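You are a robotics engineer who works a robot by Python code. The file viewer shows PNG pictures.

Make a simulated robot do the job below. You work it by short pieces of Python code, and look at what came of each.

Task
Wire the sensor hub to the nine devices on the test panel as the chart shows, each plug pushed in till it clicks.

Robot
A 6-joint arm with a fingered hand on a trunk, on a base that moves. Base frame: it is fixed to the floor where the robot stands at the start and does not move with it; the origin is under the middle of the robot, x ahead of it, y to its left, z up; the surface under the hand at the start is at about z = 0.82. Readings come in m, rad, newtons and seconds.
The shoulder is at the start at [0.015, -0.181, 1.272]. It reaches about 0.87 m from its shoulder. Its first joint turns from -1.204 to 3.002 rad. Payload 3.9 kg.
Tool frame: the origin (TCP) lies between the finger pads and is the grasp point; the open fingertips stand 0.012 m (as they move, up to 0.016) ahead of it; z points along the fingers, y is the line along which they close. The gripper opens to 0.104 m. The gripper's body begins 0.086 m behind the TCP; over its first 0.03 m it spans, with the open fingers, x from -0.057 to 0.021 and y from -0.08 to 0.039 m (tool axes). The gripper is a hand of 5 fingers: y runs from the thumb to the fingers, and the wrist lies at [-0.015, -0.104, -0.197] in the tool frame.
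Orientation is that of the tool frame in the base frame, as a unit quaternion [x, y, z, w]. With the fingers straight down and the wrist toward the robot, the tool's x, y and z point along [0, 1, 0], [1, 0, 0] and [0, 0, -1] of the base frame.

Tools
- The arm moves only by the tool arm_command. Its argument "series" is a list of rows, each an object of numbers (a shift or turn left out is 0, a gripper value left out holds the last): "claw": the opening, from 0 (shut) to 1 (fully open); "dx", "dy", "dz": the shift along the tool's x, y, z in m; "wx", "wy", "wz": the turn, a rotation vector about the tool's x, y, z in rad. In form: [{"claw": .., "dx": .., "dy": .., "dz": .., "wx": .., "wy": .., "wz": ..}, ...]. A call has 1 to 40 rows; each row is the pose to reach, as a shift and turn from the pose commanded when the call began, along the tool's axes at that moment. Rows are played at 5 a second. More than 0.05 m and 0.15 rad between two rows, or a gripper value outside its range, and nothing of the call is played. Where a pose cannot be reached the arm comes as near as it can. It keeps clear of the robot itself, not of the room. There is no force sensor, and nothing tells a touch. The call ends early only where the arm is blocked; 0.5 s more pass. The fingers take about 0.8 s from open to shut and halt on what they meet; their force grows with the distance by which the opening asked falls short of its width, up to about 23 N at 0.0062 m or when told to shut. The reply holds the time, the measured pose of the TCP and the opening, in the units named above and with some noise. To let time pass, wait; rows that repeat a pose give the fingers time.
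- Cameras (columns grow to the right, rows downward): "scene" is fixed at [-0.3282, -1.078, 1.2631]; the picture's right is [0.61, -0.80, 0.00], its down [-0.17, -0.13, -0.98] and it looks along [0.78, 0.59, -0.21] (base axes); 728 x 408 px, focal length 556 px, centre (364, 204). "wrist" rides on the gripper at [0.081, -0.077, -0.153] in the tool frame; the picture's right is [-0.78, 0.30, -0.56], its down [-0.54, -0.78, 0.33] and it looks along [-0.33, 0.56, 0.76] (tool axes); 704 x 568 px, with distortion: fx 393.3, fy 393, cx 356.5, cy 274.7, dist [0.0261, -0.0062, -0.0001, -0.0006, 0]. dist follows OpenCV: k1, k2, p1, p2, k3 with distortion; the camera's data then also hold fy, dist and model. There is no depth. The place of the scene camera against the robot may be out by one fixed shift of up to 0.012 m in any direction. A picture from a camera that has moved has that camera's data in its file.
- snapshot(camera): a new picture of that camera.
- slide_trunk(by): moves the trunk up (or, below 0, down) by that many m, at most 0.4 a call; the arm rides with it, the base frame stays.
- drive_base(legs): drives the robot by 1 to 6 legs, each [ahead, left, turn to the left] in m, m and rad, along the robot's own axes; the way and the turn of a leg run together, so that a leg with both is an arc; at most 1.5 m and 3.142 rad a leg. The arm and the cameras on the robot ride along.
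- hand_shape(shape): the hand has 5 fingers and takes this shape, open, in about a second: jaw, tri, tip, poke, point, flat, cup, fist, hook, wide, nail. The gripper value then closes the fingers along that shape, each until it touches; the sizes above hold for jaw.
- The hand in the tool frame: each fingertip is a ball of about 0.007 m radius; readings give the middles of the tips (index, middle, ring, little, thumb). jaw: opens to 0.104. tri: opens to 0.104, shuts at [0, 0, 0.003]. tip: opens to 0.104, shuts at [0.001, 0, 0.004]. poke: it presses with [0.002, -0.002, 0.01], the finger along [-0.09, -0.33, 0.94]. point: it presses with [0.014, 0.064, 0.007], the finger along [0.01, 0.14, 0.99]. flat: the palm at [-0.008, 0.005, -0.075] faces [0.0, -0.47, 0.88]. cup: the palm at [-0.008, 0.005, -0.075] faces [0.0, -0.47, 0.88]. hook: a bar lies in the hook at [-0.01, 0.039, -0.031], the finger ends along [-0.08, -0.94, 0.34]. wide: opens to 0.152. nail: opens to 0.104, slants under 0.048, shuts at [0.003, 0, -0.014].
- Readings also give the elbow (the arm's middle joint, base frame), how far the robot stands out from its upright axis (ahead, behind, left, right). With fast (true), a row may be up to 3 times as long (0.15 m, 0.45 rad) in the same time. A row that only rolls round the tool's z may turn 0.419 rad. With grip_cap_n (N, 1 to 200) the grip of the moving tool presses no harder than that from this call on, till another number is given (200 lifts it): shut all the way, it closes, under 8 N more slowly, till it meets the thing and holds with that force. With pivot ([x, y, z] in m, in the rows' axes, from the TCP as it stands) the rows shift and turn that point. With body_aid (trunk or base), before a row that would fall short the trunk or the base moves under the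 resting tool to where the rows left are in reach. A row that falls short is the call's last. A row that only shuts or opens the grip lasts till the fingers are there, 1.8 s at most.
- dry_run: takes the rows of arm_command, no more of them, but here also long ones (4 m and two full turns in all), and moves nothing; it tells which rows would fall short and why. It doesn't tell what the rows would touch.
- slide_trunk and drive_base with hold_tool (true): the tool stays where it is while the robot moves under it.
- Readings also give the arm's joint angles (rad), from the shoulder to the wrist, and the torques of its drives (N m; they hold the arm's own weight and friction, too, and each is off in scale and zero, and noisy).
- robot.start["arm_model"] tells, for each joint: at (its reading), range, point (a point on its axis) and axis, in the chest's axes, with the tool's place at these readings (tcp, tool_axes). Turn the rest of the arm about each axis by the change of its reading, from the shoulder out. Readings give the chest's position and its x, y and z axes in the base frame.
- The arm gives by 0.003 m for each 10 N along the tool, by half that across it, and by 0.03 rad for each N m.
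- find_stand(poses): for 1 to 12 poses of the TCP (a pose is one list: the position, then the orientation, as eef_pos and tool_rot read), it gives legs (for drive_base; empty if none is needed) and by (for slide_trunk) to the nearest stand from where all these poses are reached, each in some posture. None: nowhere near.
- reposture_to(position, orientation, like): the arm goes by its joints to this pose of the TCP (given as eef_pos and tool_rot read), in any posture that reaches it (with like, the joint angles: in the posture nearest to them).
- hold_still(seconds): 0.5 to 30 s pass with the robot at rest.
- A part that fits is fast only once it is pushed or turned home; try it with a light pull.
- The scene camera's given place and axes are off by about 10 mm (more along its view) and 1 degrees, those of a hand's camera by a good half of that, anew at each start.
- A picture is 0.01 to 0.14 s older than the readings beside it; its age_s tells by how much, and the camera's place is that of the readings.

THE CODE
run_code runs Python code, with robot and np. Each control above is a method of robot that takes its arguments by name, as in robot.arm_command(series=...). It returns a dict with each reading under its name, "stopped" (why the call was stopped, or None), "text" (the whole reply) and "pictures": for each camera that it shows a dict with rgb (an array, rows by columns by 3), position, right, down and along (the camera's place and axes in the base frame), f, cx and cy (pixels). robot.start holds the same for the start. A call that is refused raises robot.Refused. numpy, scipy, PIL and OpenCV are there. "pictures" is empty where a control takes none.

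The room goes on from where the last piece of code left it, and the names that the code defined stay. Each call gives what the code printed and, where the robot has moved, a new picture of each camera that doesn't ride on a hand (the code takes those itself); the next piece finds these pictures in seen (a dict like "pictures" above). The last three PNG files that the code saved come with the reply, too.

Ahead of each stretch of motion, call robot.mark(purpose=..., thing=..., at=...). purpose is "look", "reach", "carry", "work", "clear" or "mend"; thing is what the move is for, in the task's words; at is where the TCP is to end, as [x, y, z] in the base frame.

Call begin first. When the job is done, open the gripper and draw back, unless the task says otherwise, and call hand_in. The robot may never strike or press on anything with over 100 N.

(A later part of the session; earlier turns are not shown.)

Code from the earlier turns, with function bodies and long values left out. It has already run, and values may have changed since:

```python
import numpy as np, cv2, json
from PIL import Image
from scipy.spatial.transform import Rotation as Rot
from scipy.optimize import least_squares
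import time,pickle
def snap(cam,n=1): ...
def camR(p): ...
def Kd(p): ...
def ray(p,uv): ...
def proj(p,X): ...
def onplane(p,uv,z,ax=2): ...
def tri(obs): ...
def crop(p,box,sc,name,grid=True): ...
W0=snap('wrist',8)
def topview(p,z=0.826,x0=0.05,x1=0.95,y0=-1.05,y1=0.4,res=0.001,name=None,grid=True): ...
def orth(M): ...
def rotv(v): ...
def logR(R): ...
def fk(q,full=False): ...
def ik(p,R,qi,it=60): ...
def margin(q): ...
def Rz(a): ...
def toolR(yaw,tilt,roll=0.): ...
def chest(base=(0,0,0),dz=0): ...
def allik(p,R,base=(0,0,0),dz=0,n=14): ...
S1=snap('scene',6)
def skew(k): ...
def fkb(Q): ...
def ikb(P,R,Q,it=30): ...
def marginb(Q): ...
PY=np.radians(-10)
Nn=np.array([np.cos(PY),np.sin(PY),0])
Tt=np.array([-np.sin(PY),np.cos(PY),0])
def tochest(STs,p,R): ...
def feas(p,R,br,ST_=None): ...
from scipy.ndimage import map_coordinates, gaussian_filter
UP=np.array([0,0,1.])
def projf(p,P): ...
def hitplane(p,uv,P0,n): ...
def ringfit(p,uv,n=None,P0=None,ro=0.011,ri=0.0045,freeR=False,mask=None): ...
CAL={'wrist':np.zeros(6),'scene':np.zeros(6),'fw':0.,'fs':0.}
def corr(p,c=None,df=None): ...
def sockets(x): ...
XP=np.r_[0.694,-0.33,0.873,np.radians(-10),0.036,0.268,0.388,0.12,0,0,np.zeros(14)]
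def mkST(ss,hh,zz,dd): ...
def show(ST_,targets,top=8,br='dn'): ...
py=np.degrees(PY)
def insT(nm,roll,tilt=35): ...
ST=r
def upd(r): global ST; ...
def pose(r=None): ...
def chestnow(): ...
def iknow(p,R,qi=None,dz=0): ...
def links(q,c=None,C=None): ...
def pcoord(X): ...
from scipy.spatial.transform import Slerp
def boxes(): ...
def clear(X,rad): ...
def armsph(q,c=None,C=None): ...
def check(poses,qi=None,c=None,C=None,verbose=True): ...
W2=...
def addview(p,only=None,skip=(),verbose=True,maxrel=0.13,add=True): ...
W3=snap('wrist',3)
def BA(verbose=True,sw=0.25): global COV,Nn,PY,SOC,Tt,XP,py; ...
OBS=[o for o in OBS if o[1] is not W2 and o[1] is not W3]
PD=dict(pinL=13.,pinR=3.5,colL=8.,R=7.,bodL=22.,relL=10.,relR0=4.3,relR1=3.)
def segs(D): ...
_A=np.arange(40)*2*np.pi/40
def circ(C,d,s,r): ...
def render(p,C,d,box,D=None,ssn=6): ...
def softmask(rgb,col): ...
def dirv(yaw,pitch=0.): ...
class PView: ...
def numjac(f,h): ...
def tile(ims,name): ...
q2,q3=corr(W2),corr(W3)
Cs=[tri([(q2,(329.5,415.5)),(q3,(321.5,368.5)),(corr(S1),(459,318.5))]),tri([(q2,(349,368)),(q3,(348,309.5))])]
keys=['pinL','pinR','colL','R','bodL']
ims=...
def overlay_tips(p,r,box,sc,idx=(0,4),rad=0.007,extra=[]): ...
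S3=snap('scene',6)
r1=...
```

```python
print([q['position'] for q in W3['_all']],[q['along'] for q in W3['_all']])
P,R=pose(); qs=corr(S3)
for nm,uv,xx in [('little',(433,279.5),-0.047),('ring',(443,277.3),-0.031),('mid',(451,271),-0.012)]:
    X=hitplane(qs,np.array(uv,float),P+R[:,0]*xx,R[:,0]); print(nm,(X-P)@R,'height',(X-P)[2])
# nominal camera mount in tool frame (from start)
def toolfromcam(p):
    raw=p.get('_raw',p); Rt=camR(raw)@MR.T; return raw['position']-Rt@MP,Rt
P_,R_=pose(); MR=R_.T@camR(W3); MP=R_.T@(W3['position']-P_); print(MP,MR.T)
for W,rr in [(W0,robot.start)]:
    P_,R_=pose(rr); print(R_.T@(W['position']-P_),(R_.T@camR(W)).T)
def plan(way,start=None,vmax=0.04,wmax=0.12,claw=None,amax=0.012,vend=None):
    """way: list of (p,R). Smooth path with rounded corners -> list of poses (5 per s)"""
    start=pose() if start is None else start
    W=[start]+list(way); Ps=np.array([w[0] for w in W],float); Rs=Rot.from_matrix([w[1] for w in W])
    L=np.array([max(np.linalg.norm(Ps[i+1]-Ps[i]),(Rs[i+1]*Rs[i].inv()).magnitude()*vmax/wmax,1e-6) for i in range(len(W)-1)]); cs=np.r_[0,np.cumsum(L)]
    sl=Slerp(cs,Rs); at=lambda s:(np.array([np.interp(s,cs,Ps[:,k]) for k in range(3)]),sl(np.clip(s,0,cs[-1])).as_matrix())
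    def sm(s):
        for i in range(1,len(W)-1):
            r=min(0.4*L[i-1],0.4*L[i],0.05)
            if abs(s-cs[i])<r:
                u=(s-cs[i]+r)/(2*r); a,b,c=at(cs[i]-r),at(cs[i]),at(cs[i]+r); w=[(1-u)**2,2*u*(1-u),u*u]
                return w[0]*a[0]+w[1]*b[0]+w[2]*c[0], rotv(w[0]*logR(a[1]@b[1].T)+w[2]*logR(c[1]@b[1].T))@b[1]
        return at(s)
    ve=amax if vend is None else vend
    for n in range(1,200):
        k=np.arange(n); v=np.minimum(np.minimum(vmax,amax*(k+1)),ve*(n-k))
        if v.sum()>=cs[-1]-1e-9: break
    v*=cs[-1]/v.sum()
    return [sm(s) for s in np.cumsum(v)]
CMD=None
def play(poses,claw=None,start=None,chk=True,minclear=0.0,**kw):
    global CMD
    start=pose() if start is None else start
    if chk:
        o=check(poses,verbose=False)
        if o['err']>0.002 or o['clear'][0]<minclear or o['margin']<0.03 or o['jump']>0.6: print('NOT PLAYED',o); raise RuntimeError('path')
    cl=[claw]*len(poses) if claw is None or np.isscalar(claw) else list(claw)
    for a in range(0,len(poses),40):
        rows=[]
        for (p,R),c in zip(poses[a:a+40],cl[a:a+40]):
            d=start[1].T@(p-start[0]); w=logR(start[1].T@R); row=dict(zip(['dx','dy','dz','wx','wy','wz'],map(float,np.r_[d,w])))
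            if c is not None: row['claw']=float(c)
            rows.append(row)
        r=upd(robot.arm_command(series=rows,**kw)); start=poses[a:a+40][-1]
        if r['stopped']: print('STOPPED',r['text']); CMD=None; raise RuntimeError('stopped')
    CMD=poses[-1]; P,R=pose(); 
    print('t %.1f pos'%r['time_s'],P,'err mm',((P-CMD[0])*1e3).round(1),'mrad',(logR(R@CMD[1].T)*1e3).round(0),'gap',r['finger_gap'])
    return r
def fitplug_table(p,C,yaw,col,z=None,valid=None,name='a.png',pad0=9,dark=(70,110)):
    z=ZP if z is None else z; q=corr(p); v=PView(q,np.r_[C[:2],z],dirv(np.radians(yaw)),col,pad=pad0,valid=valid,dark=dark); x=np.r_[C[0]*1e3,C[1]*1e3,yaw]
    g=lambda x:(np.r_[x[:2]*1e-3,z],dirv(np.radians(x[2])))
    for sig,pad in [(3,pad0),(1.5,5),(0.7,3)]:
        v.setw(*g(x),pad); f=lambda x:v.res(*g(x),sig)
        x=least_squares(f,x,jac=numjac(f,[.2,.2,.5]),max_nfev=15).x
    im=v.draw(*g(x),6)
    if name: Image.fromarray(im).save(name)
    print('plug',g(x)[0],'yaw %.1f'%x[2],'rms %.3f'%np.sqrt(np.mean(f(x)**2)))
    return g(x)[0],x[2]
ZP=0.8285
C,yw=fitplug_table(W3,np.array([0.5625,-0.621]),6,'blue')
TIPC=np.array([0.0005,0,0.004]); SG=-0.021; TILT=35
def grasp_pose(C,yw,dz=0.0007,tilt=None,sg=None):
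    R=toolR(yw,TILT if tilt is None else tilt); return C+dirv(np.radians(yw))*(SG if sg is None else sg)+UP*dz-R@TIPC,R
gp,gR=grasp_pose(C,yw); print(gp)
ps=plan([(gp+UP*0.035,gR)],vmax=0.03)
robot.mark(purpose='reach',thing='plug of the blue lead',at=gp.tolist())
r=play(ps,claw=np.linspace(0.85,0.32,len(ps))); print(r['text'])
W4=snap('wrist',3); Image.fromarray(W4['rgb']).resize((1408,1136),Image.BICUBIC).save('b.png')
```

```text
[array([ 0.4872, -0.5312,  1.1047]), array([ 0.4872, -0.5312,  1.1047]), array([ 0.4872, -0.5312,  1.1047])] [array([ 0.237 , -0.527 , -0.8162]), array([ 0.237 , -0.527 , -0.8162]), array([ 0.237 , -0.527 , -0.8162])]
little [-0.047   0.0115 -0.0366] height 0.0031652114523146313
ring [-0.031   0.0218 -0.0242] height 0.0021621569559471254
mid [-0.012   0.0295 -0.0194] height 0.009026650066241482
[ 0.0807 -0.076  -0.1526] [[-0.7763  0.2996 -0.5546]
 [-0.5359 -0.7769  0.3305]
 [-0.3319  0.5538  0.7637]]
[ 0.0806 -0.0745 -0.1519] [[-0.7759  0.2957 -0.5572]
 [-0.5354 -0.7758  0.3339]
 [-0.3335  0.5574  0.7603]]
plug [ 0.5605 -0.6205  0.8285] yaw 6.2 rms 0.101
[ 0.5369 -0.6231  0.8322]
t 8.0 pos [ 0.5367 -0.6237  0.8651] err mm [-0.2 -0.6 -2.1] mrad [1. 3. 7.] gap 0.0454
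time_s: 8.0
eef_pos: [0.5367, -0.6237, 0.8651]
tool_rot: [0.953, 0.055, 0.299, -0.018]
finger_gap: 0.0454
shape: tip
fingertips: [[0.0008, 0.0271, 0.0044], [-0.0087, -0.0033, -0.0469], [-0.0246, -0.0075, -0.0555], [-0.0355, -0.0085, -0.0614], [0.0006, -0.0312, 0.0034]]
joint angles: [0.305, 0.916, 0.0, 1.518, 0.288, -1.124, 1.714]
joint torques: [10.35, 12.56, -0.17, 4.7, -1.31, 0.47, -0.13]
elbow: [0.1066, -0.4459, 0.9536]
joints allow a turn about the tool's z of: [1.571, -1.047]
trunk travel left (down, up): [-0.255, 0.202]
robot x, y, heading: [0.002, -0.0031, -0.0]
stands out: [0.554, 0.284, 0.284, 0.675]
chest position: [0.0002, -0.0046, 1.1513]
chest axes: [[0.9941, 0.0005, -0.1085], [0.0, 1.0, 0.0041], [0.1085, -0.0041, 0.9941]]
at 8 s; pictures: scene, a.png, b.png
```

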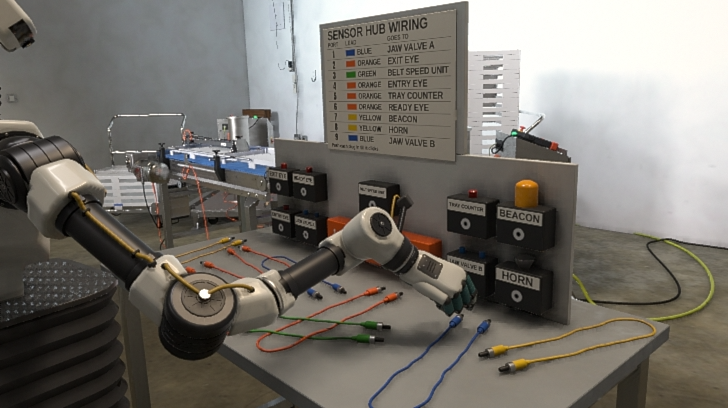

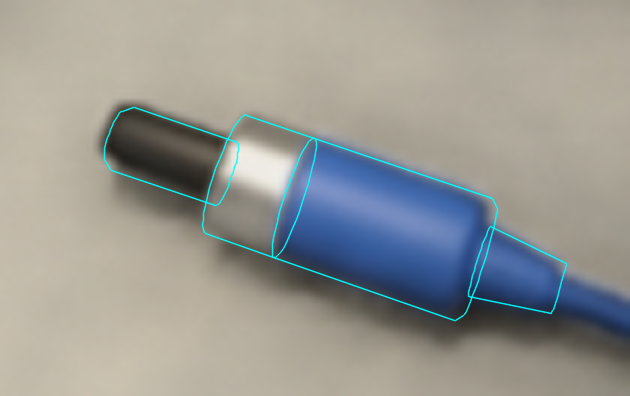

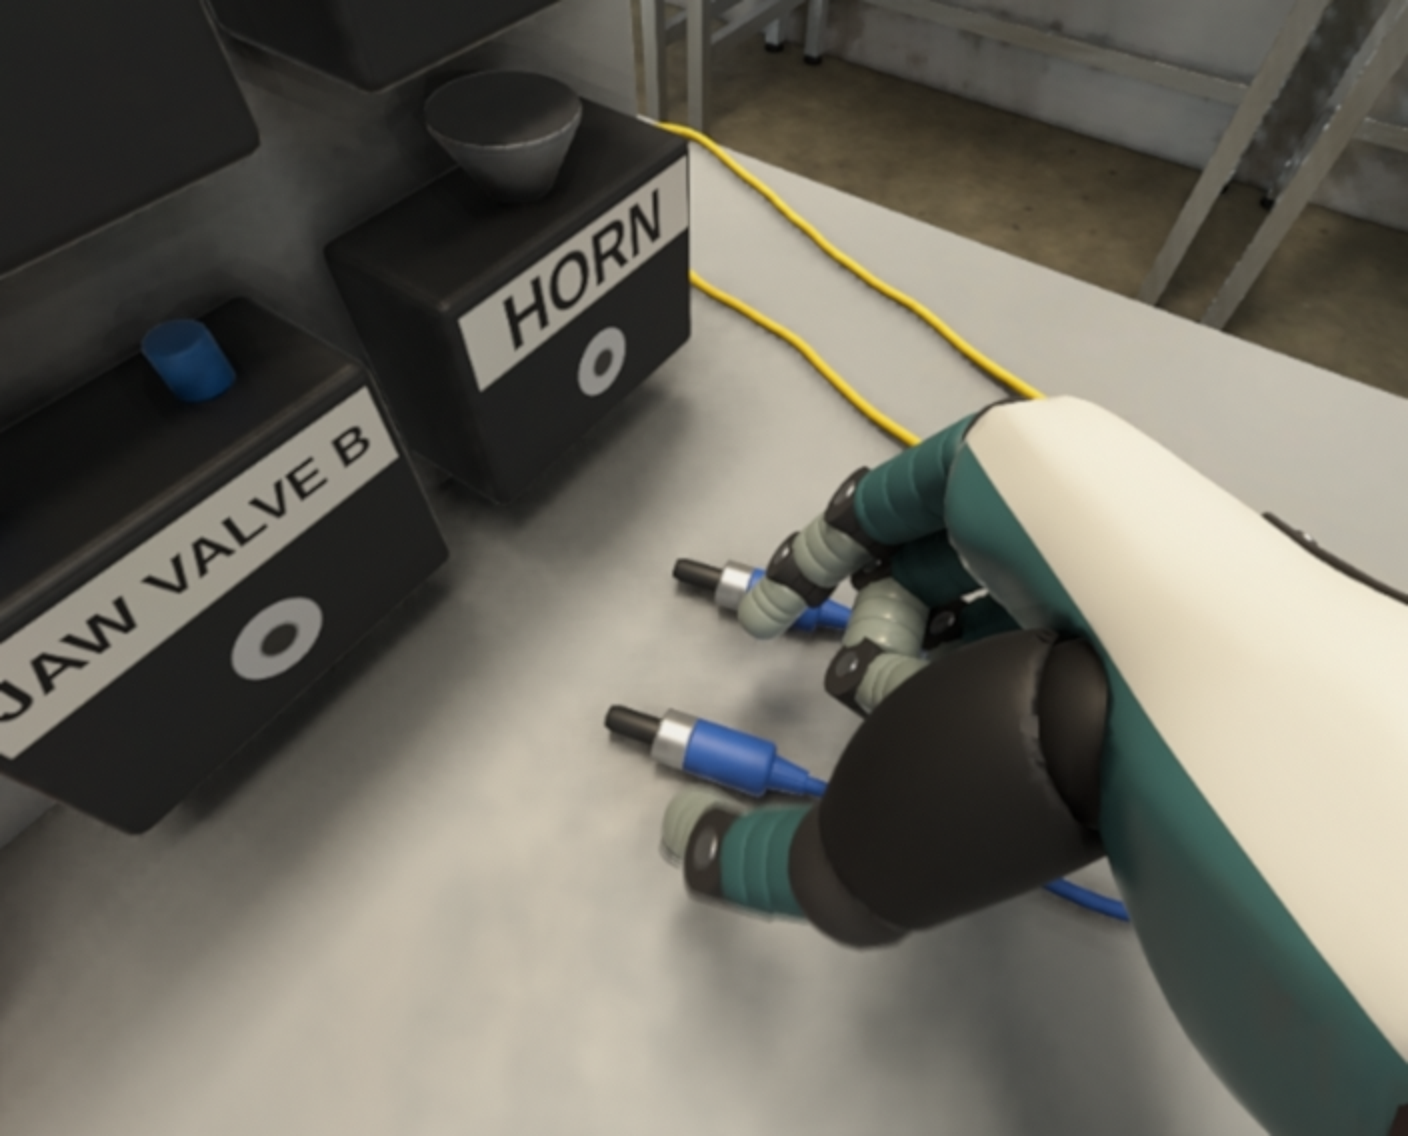

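```python
print([q['position'] for q in W4['_all']],[q['along'] for q in W4['_all']])
time.sleep(0.5)
W4=snap('wrist',3); print([q['position'] for q in W4['_all']],[q['along'] for q in W4['_all']])
P_,R_=pose(); print(R_.T@(W4['position']-P_),(R_.T@camR(W4)).T)
print(robot.dry_run(series=[{'dz':0.001}]))
addview(W4); BA()
for z in (0.826,0.8285,0.831):
    for W in (W2,W3,W4): fitplug_table(W,C,yw,'blue',z=z)
Image.fromarray(W4['rgb']).resize((1408,1136),Image.BICUBIC).save('b.png')
```

```text
[array([ 0.5093, -0.5493,  1.0355]), array([ 0.5093, -0.5492,  1.0355]), array([ 0.5093, -0.5491,  1.0355])] [array([ 0.2236, -0.533 , -0.816 ]), array([ 0.2235, -0.533 , -0.816 ]), array([ 0.2235, -0.533 , -0.816 ])]
[array([ 0.5094, -0.5491,  1.0354]), array([ 0.5094, -0.5491,  1.0354]), array([ 0.5094, -0.5491,  1.0354])] [array([ 0.2233, -0.5331, -0.8161]), array([ 0.2233, -0.5331, -0.8161]), array([ 0.2233, -0.5331, -0.8161])]
[ 0.082  -0.0775 -0.1502] [[-0.7757  0.296  -0.5574]
 [-0.5353 -0.7764  0.3327]
 [-0.3343  0.5565  0.7607]]
{'stopped': None, 'text': 'every row is in reach\nfingertips at the last pose, as now bent (base frame): [[0.543, -0.648, 0.862], [0.503, -0.625, 0.898], [0.485, -0.623, 0.896], [0.472, -0.624, 0.895], [0.536, -0.599, 0.863]]', 'every row is in reach': '', 'fingertips at the last pose, as now bent (base frame)': [[0.543, -0.648, 0.862], [0.503, -0.625, 0.898], [0.485, -0.623, 0.896], [0.472, -0.624, 0.895], [0.536, -0.599, 0.863]], 'pictures': {}}
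B d px [-0.16  1.21] rel 0.06 c 97 OK
HORN d px [-0.59  1.48] rel 0.04 c 100 OK
panel [ 0.6938 -0.3239  0.8714 -0.1817  0.036   0.27    0.39    0.12    0.     -0.0001] yaw -10.407894323512576
sd [0.002  0.0018 0.0049 0.0031 0.     0.0001 0.0002 0.0001 0.0001 0.0001]
wrist [-0.0074 -0.0021 -0.0015  0.0011 -0.0013 -0.0077] sd [0.0011 0.0012 0.0052 0.0011 0.0021 0.0025]
scene [ 0.0036 -0.0002 -0.001   0.0013 -0.0029  0.0276] [-0.0001 -0.0004]
rms [0.03, 0.07, 0.09, 0.12, 0.18]
view err mm/mrad [[ 0.  -0.  -0.  -0.  -0.1  0.2]
 [ 0.2  0.4  0.1 -0.7  0.8 -0.5]
 [-0.4 -0.1  0.1  0.2 -0.8  0. ]
 [ 0.1 -0.2 -0.1  0.5  0.1  0.2]]
plug [ 0.5627 -0.6214  0.826 ] yaw 5.6 rms 0.124
plug [ 0.5613 -0.6213  0.826 ] yaw 6.1 rms 0.102
plug [ 0.5623 -0.621   0.826 ] yaw 6.2 rms 0.216
plug [ 0.5623 -0.6208  0.8285] yaw 5.6 rms 0.124
plug [ 0.5608 -0.6204  0.8285] yaw 6.2 rms 0.101
plug [ 0.5618 -0.6201  0.8285] yaw 6.0 rms 0.217
plug [ 0.562  -0.6203  0.831 ] yaw 5.6 rms 0.130
plug [ 0.5603 -0.6196  0.831 ] yaw 6.1 rms 0.102
plug [ 0.5613 -0.6192  0.831 ] yaw 6.0 rms 0.223
at 8 s; pictures: scene, a.png, b.png
```

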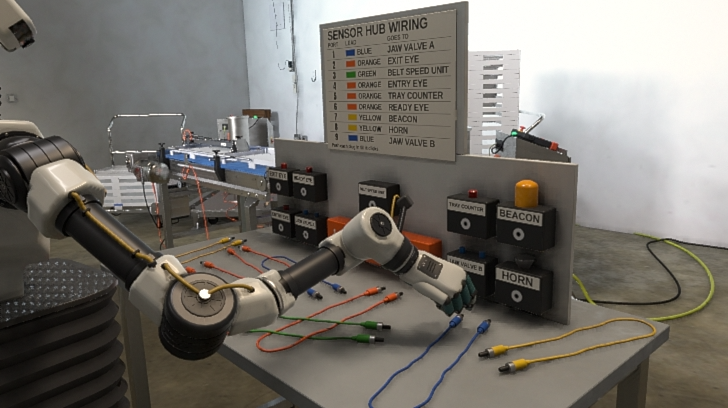

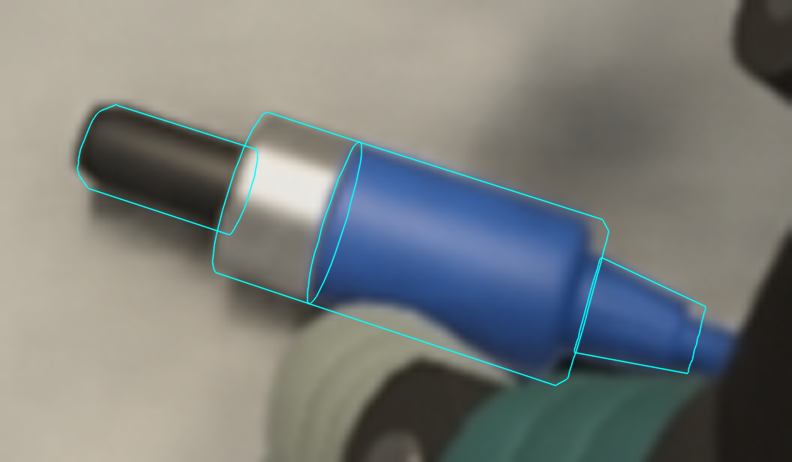

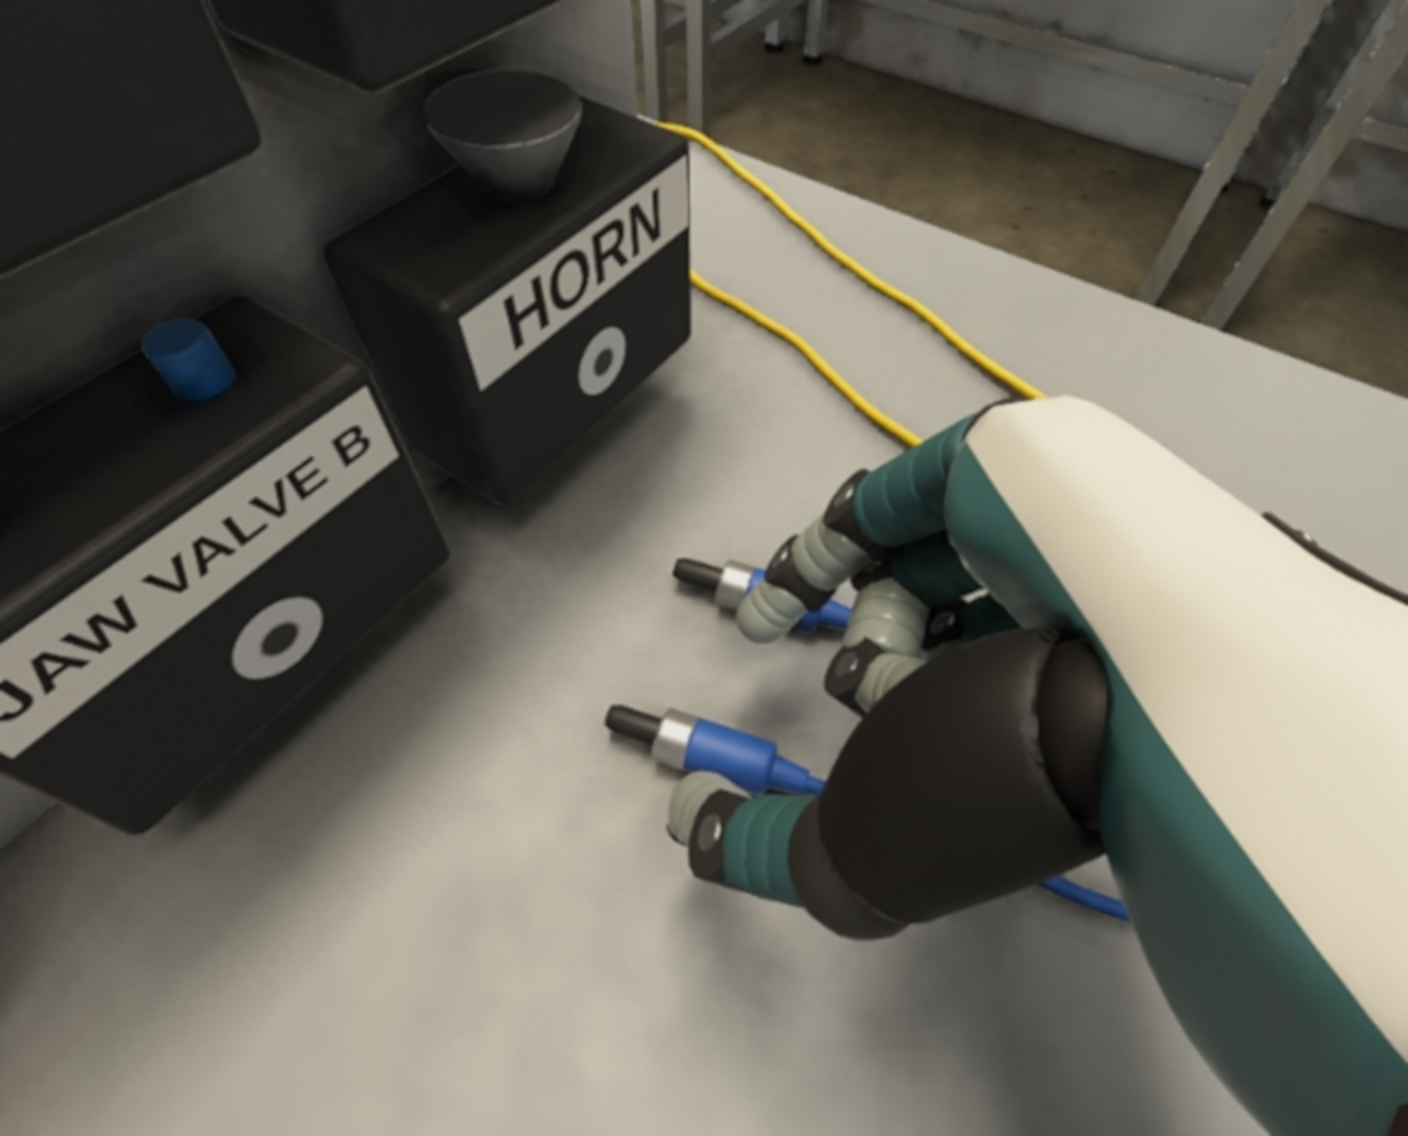

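```python
MP=np.array([0.081,-0.077,-0.153]); MR=orth(np.array([[-0.776,0.296,-0.557],[-0.5355,-0.776,0.333],[-0.3335,0.5565,0.761]]).T)
WV=[]
def wsnap(n=2,wait=0.4):
    time.sleep(wait); p=snap('wrist',n); p['st']={k:v for k,v in ST.items() if k not in('pictures','text')}; WV.append(p); return p
def camdiff(p):
    P,R=pose(p['st']); Pc,Rc=toolfromcam(p); print('cam-derived minus eef: mm',((Pc-P)*1e3).round(1),'mrad',(logR(Rc@R.T)*1e3).round(1))
C,yw=fitplug_table(W4,C,yw,'blue',z=0.8285)
gp,gR=grasp_pose(C,yw,dz=0.0015)
P,R=pose(); Pc,Rc=toolfromcam(W4); off=Pc-P; print(off)
tgt=gp-np.r_[off[:2],0]
r=play(plan([(tgt,gR)],vmax=0.012,amax=0.006,vend=0.004),claw=0.32,minclear=-0.002); print(r['text'])
W5=wsnap(); camdiff(W5)
crop(W5,(270,270,450,430),6,'a.png'); S5=snap('scene',4); crop(S5,(410,280,500,350),12,'b.png');
```

```text
plug [ 0.5618 -0.6201  0.8285] yaw 6.0 rms 0.217
[ 0.0022  0.0008 -0.0017]
t 9.5 pos [ 0.5368 -0.6245  0.8325] err mm [ 0.8 -1.1 -0.5] mrad [ 0. -8.  2.] gap 0.0307
time_s: 9.5
eef_pos: [0.5368, -0.6245, 0.8325]
tool_rot: [0.951, 0.051, 0.304, -0.016]
finger_gap: 0.0307
shape: tip
fingertips: [[-0.0003, 0.0222, 0.0036], [-0.009, -0.0042, -0.0469], [-0.0246, -0.0075, -0.0555], [-0.0355, -0.0085, -0.0614], [-0.0001, -0.0248, 0.0035]]
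joint angles: [0.286, 0.86, 0.0, 1.463, 0.225, -1.052, 1.731]
joint torques: [10.7, 12.45, -0.09, 4.22, -1.3, 0.66, -0.21]
elbow: [0.1067, -0.4304, 0.9408]
joints allow a turn about the tool's z of: [1.571, -0.873]
trunk travel left (down, up): [-0.255, 0.202]
robot x, y, heading: [0.002, -0.0031, -0.0]
stands out: [0.553, 0.284, 0.284, 0.673]
chest position: [0.0003, -0.0045, 1.1513]
chest axes: [[0.9941, 0.0004, -0.1086], [0.0, 1.0, 0.0041], [0.1086, -0.004, 0.9941]]
cam-derived minus eef: mm [ 1.9  0.4 -1. ] mrad [-0.9  0.7  0.7]
at 10 s; pictures: scene, a.png, b.png
```

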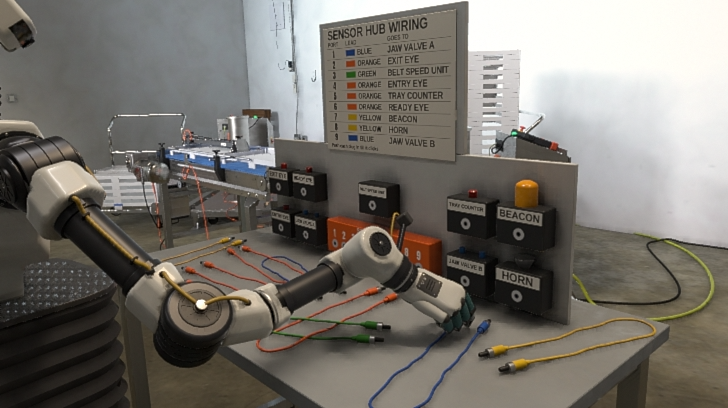

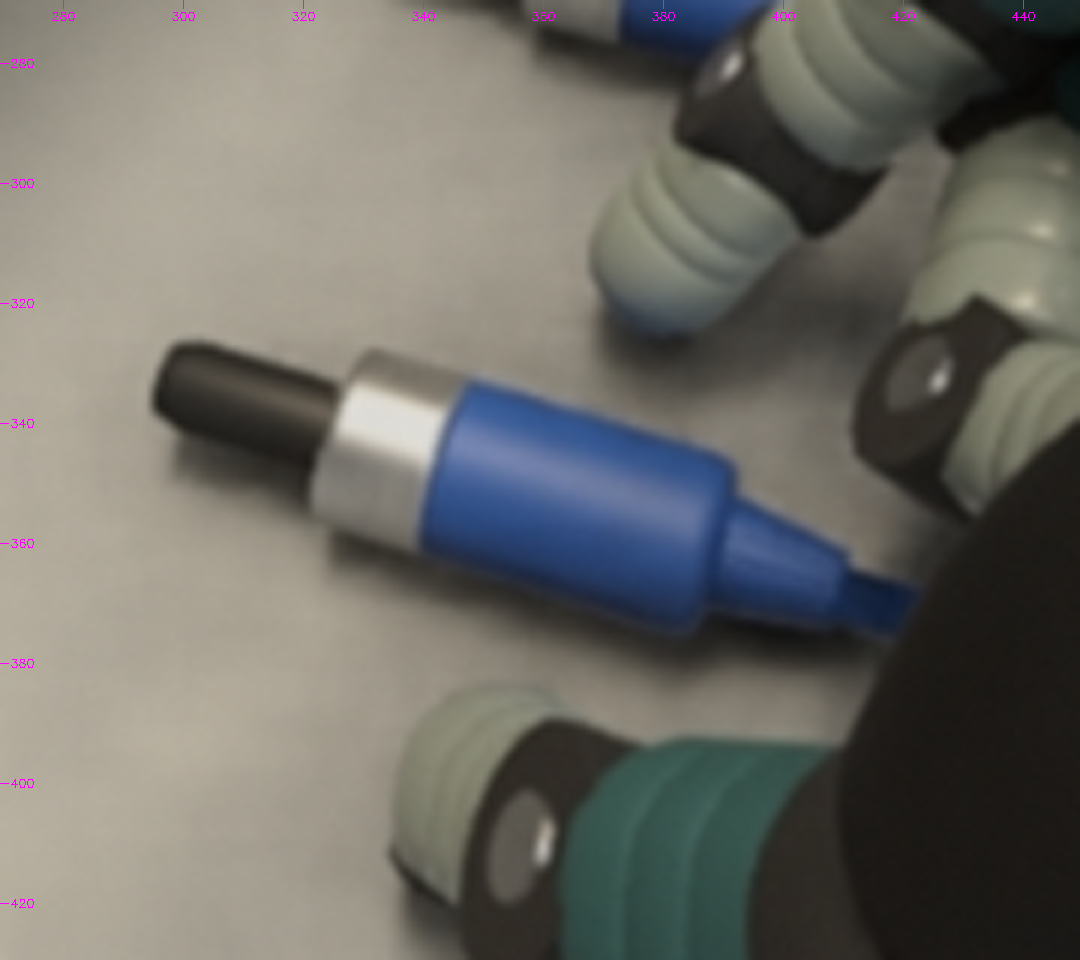

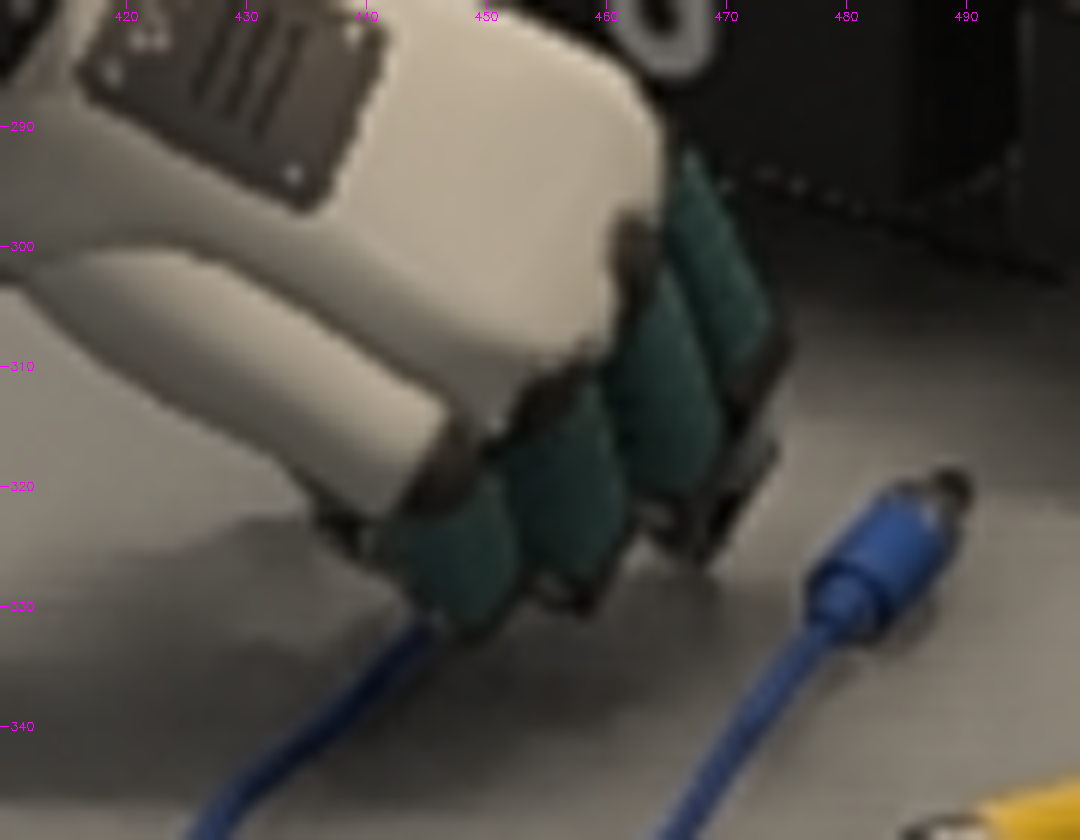

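```python
def profile(p,C,d,s0,s1,ch,n=12):
    # width profile across the axis, averaged along it
    v=C-p['position']; a=np.cross(d,v); a/=np.linalg.norm(a); ts=np.linspace(-12,12,97)
    X=C+d*np.linspace(s0,s1,n)[:,None,None]*1e-3+a*ts[None,:,None]*1e-3; uv=projf(p,X)
    return ts,np.stack([map_coordinates(p['rgb'][...,k].astype(float),[uv[...,1],uv[...,0]],order=3).mean(0) for k in range(3)],-1)
def axprof(p,C,d,r=0):
    v=p['position']-C; v-=d*(v@d); v/=np.linalg.norm(v); ts=np.linspace(-50,22,289)
    uv=projf(p,C+d*ts[:,None]*1e-3+v*r*1e-3); return ts,np.stack([map_coordinates(p['rgb'][...,k].astype(float),[uv[...,1],uv[...,0]],order=3) for k in range(3)],-1)
def rect(p,C,d,sc=14):
    v=C-p['position']; a=np.cross(d,v); a/=np.linalg.norm(a)
    s,t=np.meshgrid(np.arange(22,-50,-1/sc),np.arange(-13,13,1/sc)); uv=projf(p,C+d*s[...,None]*1e-3+a*t[...,None]*1e-3).astype(np.float32)
    im=cv2.remap(p['rgb'],uv[...,0],uv[...,1],cv2.INTER_CUBIC)
    for k in range(-50,22,5): cv2.line(im,((22-k)*sc,0),((22-k)*sc,10),(255,0,255),1); cv2.putText(im,str(k),((22-k)*sc-10,22),0,0.4,(255,0,255),1)
    for k in range(-10,11,5): cv2.line(im,(0,(13+k)*sc),(12,(13+k)*sc),(255,0,255),1)
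    return im
ims=[]
for W in (W2,W3,W5):
    C5,yw5=fitplug_table(W,C,yw,'blue',z=0.8285); q=corr(W); d=dirv(np.radians(yw5)); ims.append(rect(q,C5,d))
    ts,pr=profile(q,C5,d,-28,-13,0); g=np.gradient(pr[:,0]); i0=g[:48].argmin(); i1=48+g[48:].argmax(); 
    ts2,pr2=profile(q,C5,d,3,11,0); g2=np.gradient(pr2[:,0])
    ta,pa=axprof(q,C5,d); ga=np.gradient(pa[:,0])
    print('dist %.4f'%np.linalg.norm(C5-q['position']),'body edges',ts[i0],ts[i1],'pin',ts2[g2[:48].argmin()],ts2[48+g2[48:].argmax()],'tip',ta[240+ga[240:].argmax()],'collar front',ta[180+ga[180:220].argmin()],'rear',ta[140+ga[140:185].argmax()])
    print('plug in tool frame',toolfromcam(W)[1].T@(C5+d*SG-toolfromcam(W)[0]))
Image.fromarray(np.concatenate(ims,0)).save('a.png')
```

```text
plug [ 0.5623 -0.6209  0.8285] yaw 5.5 rms 0.125
dist 0.4136 body edges -7.5 7.25 pin -4.0 3.5 tip 16.25 collar front 0.75 rear -8.0
plug in tool frame [-0.1132  0.0213  0.1934]
plug [ 0.5608 -0.6205  0.8285] yaw 6.1 rms 0.100
dist 0.3007 body edges -7.5 10.5 pin -4.25 3.5 tip 16.5 collar front 1.0 rear -8.0
plug in tool frame [-0.0446  0.0216  0.0959]
plug [ 0.562  -0.6208  0.8285] yaw 6.3 rms 0.139
dist 0.1972 body edges -7.25 10.0 pin -4.25 6.75 tip 16.25 collar front 0.75 rear -8.0
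plug in tool frame [ 0.0004 -0.0007  0.0039]
at 10 s; pictures: a.png
```

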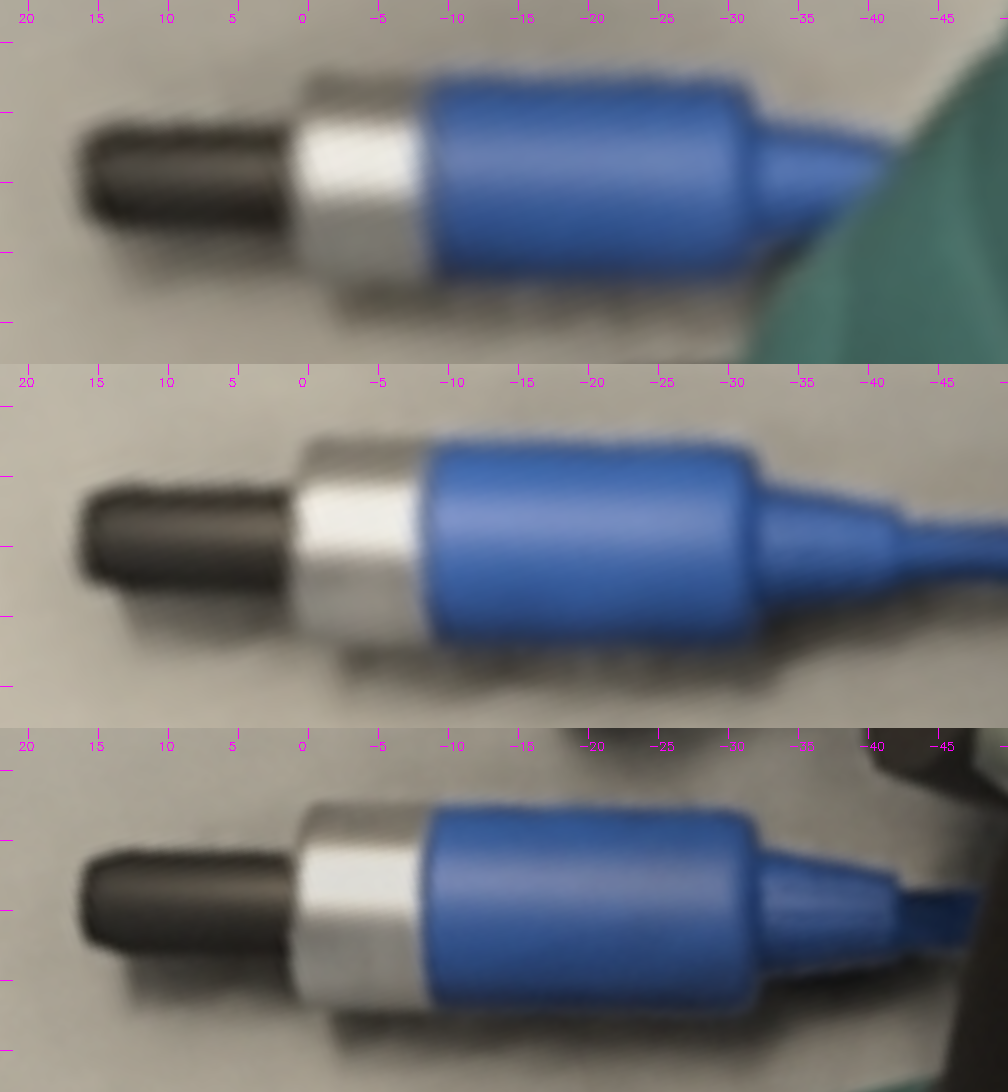

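```python
PD.update(pinL=16.,pinR=3.7,colL=9.,R=7.3,bodL=23.,relR0=4.4,relR1=3.0)
def segs(D):
    b=-D['colL']-D['bodL']
    return [('pin',[(D['pinL'],D['pinR']-1.2),(D['pinL']-2.8,D['pinR']),(0,D['pinR'])]),('col',[(0,D['R']+.2),(-D['colL'],D['R']+.2)]),('bod',[(-D['colL'],D['R']),(b+0.8,D['R']),(b,D['R']-0.8)]),('rel',[(b,D['relR0']),(b-D['relL'],D['relR1'])])]
r=upd(robot.arm_command(series=[{'claw':0.0}])); print(r['text'])
W6=wsnap(); camdiff(W6)
tile([crop(W5,(270,270,450,430),5,None),crop(W6,(270,270,450,430),5,None)],'a.png')
```

```text
time_s: 11.2
eef_pos: [0.5372, -0.6237, 0.8337]
tool_rot: [0.951, 0.052, 0.304, -0.015]
finger_gap: 0.0067
shape: tip
fingertips: [[0.0012, 0.0096, 0.004], [-0.009, -0.0034, -0.0522], [-0.0244, -0.0076, -0.0598], [-0.0361, -0.0078, -0.0674], [0.0001, -0.0108, 0.003]]
joint angles: [0.286, 0.862, 0.0, 1.464, 0.227, -1.052, 1.731]
joint torques: [9.41, 12.16, -0.05, 4.09, -0.93, 0.27, -0.18]
elbow: [0.1065, -0.433, 0.9395]
joints allow a turn about the tool's z of: [1.571, -0.873]
trunk travel left (down, up): [-0.255, 0.202]
robot x, y, heading: [0.002, -0.0031, -0.0]
stands out: [0.551, 0.284, 0.284, 0.673]
chest position: [0.0, -0.0042, 1.1513]
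chest axes: [[0.9941, 0.0004, -0.1083], [0.0, 1.0, 0.0039], [0.1083, -0.0038, 0.9941]]
cam-derived minus eef: mm [1.8 0.1 0.2] mrad [ 3.8 -0.6 -2. ]
at 11 s; pictures: scene, a.png
```

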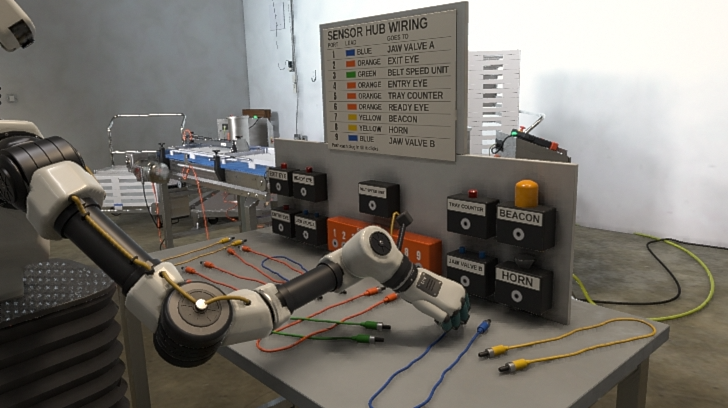

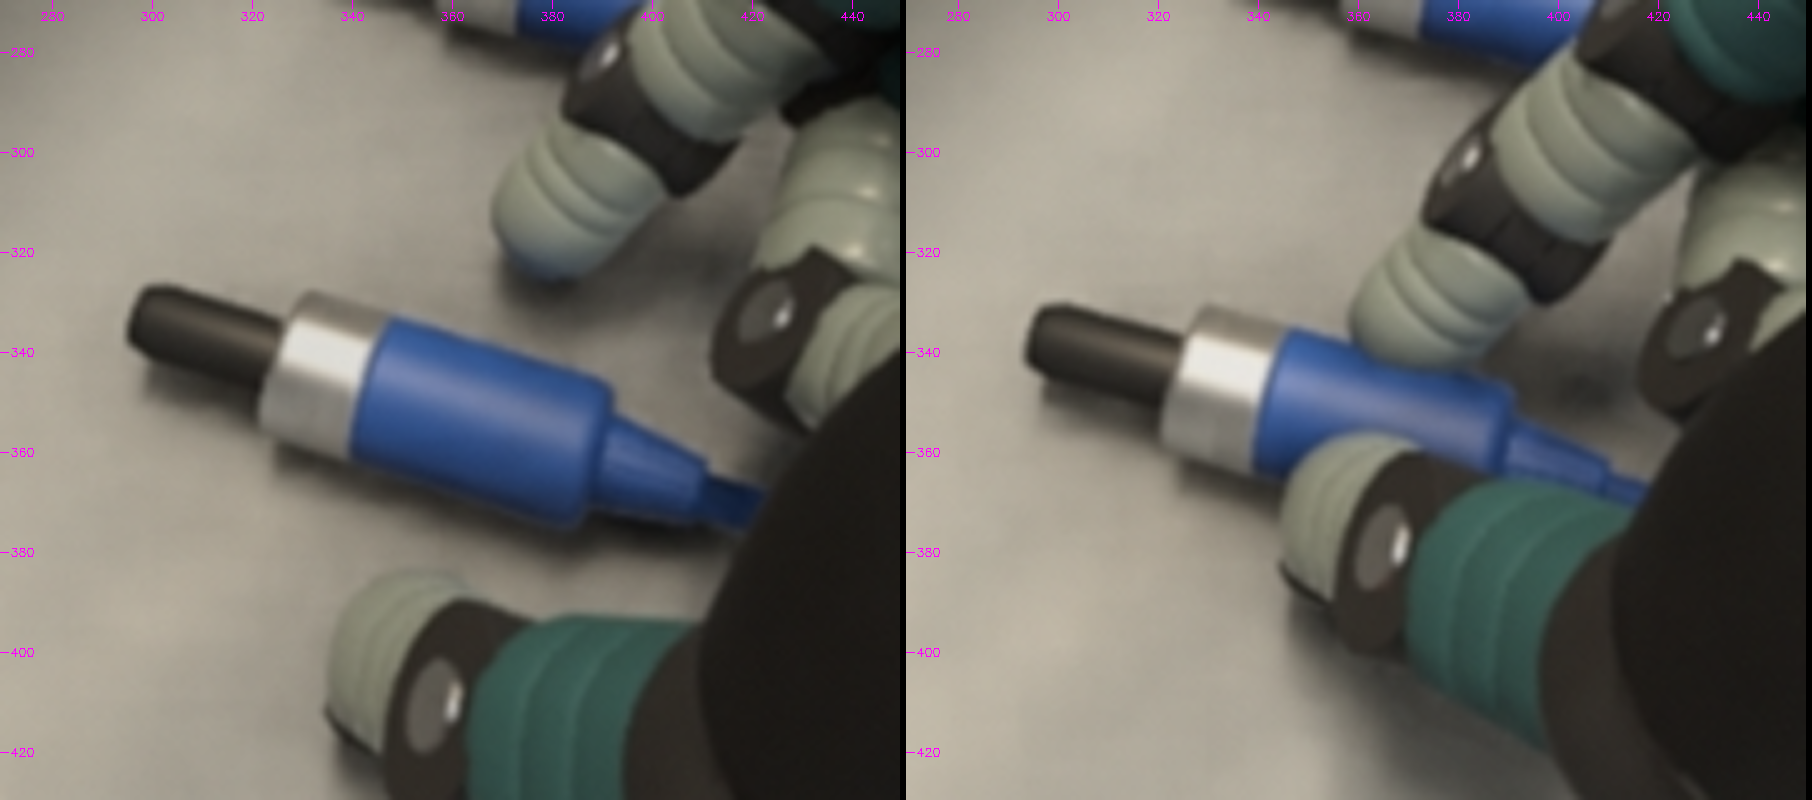

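```python
robot.mark(purpose='mend',thing='plug of the blue lead',at=(CMD[0]-UP*0.005).tolist())
c0=CMD
r=play([c0,c0,(c0[0]-UP*0.002,c0[1]),(c0[0]-UP*0.004,c0[1])],claw=0.27,start=c0,minclear=-0.01); print(r['joint torques'],r['fingertips'])
W7=wsnap(); camdiff(W7)
tile([crop(W5,(270,270,450,430),5,None),crop(W7,(270,270,450,430),5,None)],'a.png')
```

```text
t 13.1 pos [ 0.537  -0.6232  0.8329] err mm [1.  0.2 3.9] mrad [ -0. -10.   4.] gap 0.0288
[9.18, 10.6, -0.22, 3.28, -0.79, 0.21, -0.3] [[0.0001, 0.0217, 0.0036], [-0.009, -0.0032, -0.0466], [-0.025, -0.007, -0.0549], [-0.0359, -0.0088, -0.063], [0.0012, -0.0216, 0.0035]]
cam-derived minus eef: mm [ 1.   0.7 -1.9] mrad [ 1.7  0.7 -1.5]
at 13 s; pictures: scene, a.png
```

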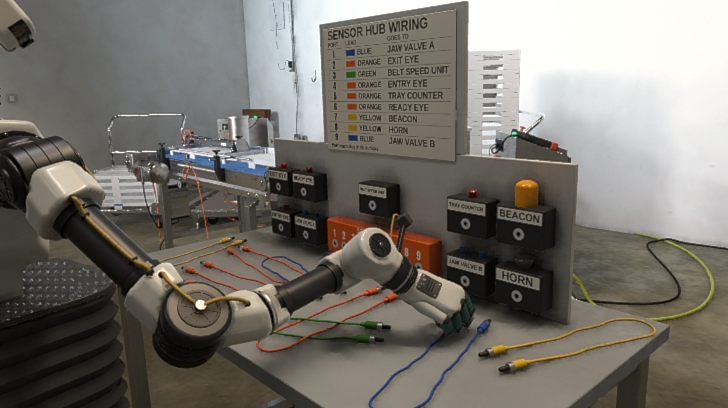

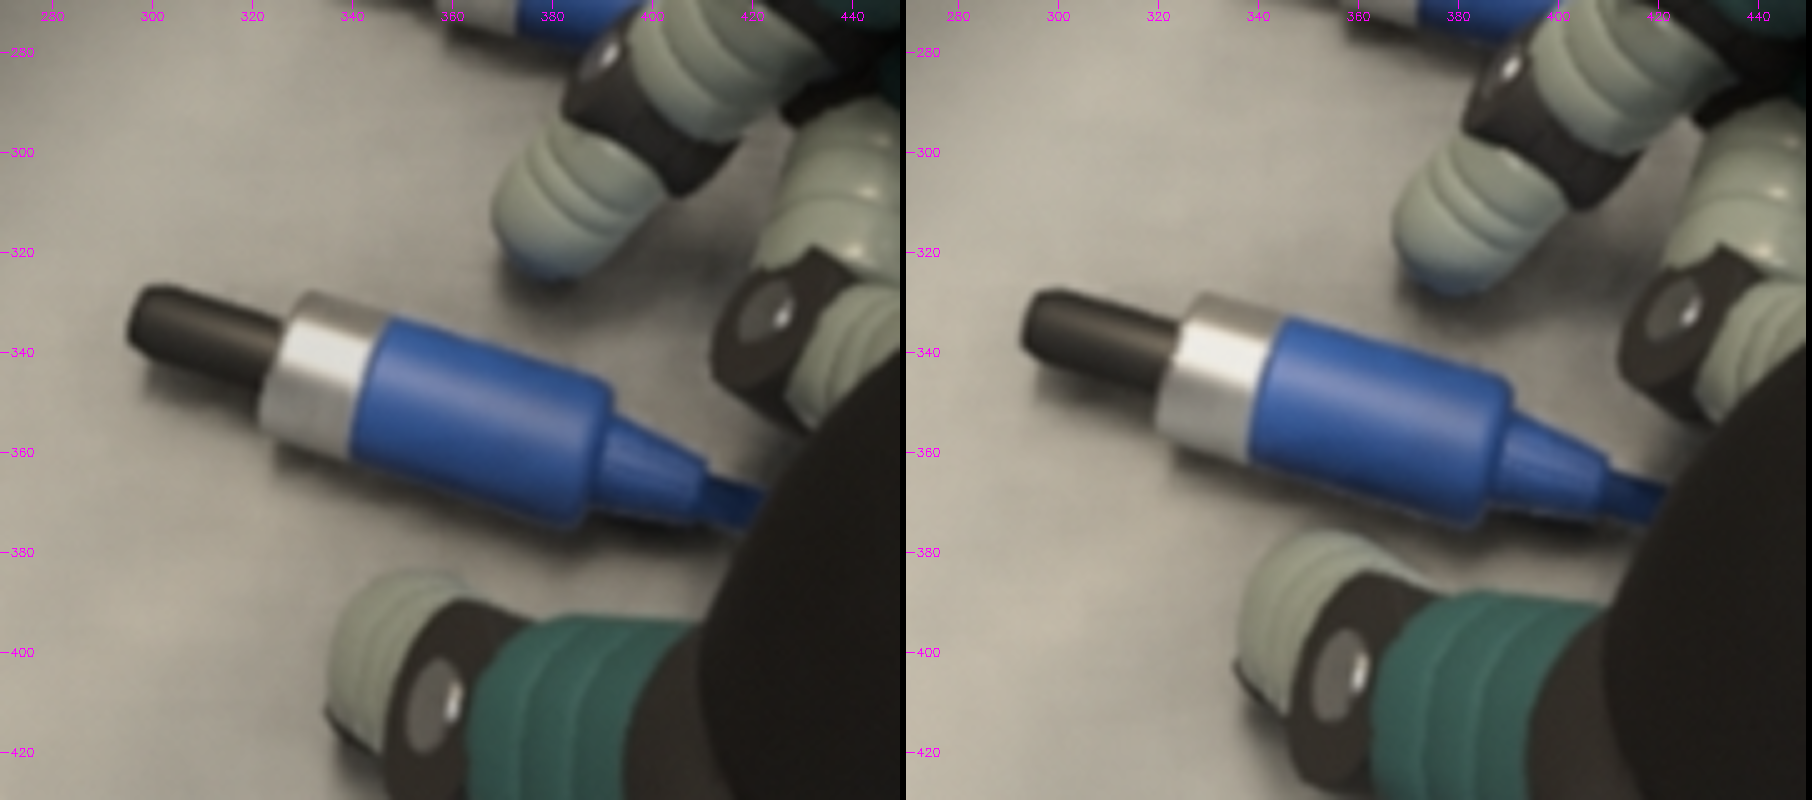

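```python
r=upd(robot.arm_command(series=[{'claw':0.0}],grip_cap_n=6)); print(r['text'])
W8=wsnap(); camdiff(W8)
tile([crop(W6,(270,270,450,430),5,None),crop(W8,(270,270,450,430),5,None)],'a.png')
```

```text
time_s: 13.8
eef_pos: [0.5374, -0.6234, 0.833]
tool_rot: [0.951, 0.052, 0.305, -0.015]
finger_gap: 0.014
shape: tip
fingertips: [[0.0002, 0.0148, 0.0047], [-0.009, -0.0032, -0.0466], [-0.025, -0.007, -0.0549], [-0.0359, -0.0088, -0.063], [0.0005, -0.0151, 0.0035]]
joint angles: [0.286, 0.857, 0.0, 1.457, 0.22, -1.044, 1.731]
joint torques: [8.5, 10.43, -0.39, 3.61, -0.85, 0.09, -0.3]
elbow: [0.1057, -0.4293, 0.9389]
joints allow a turn about the tool's z of: [1.571, -0.873]
trunk travel left (down, up): [-0.255, 0.202]
robot x, y, heading: [0.002, -0.0031, -0.0]
stands out: [0.552, 0.284, 0.284, 0.673]
chest position: [-0.0004, -0.0041, 1.1506]
chest axes: [[0.9941, 0.0004, -0.108], [-0.0001, 1.0, 0.0036], [0.108, -0.0035, 0.9941]]
cam-derived minus eef: mm [ 1.   0.6 -1.9] mrad [ 2.5  0.  -1. ]
at 14 s; pictures: scene, a.png
```

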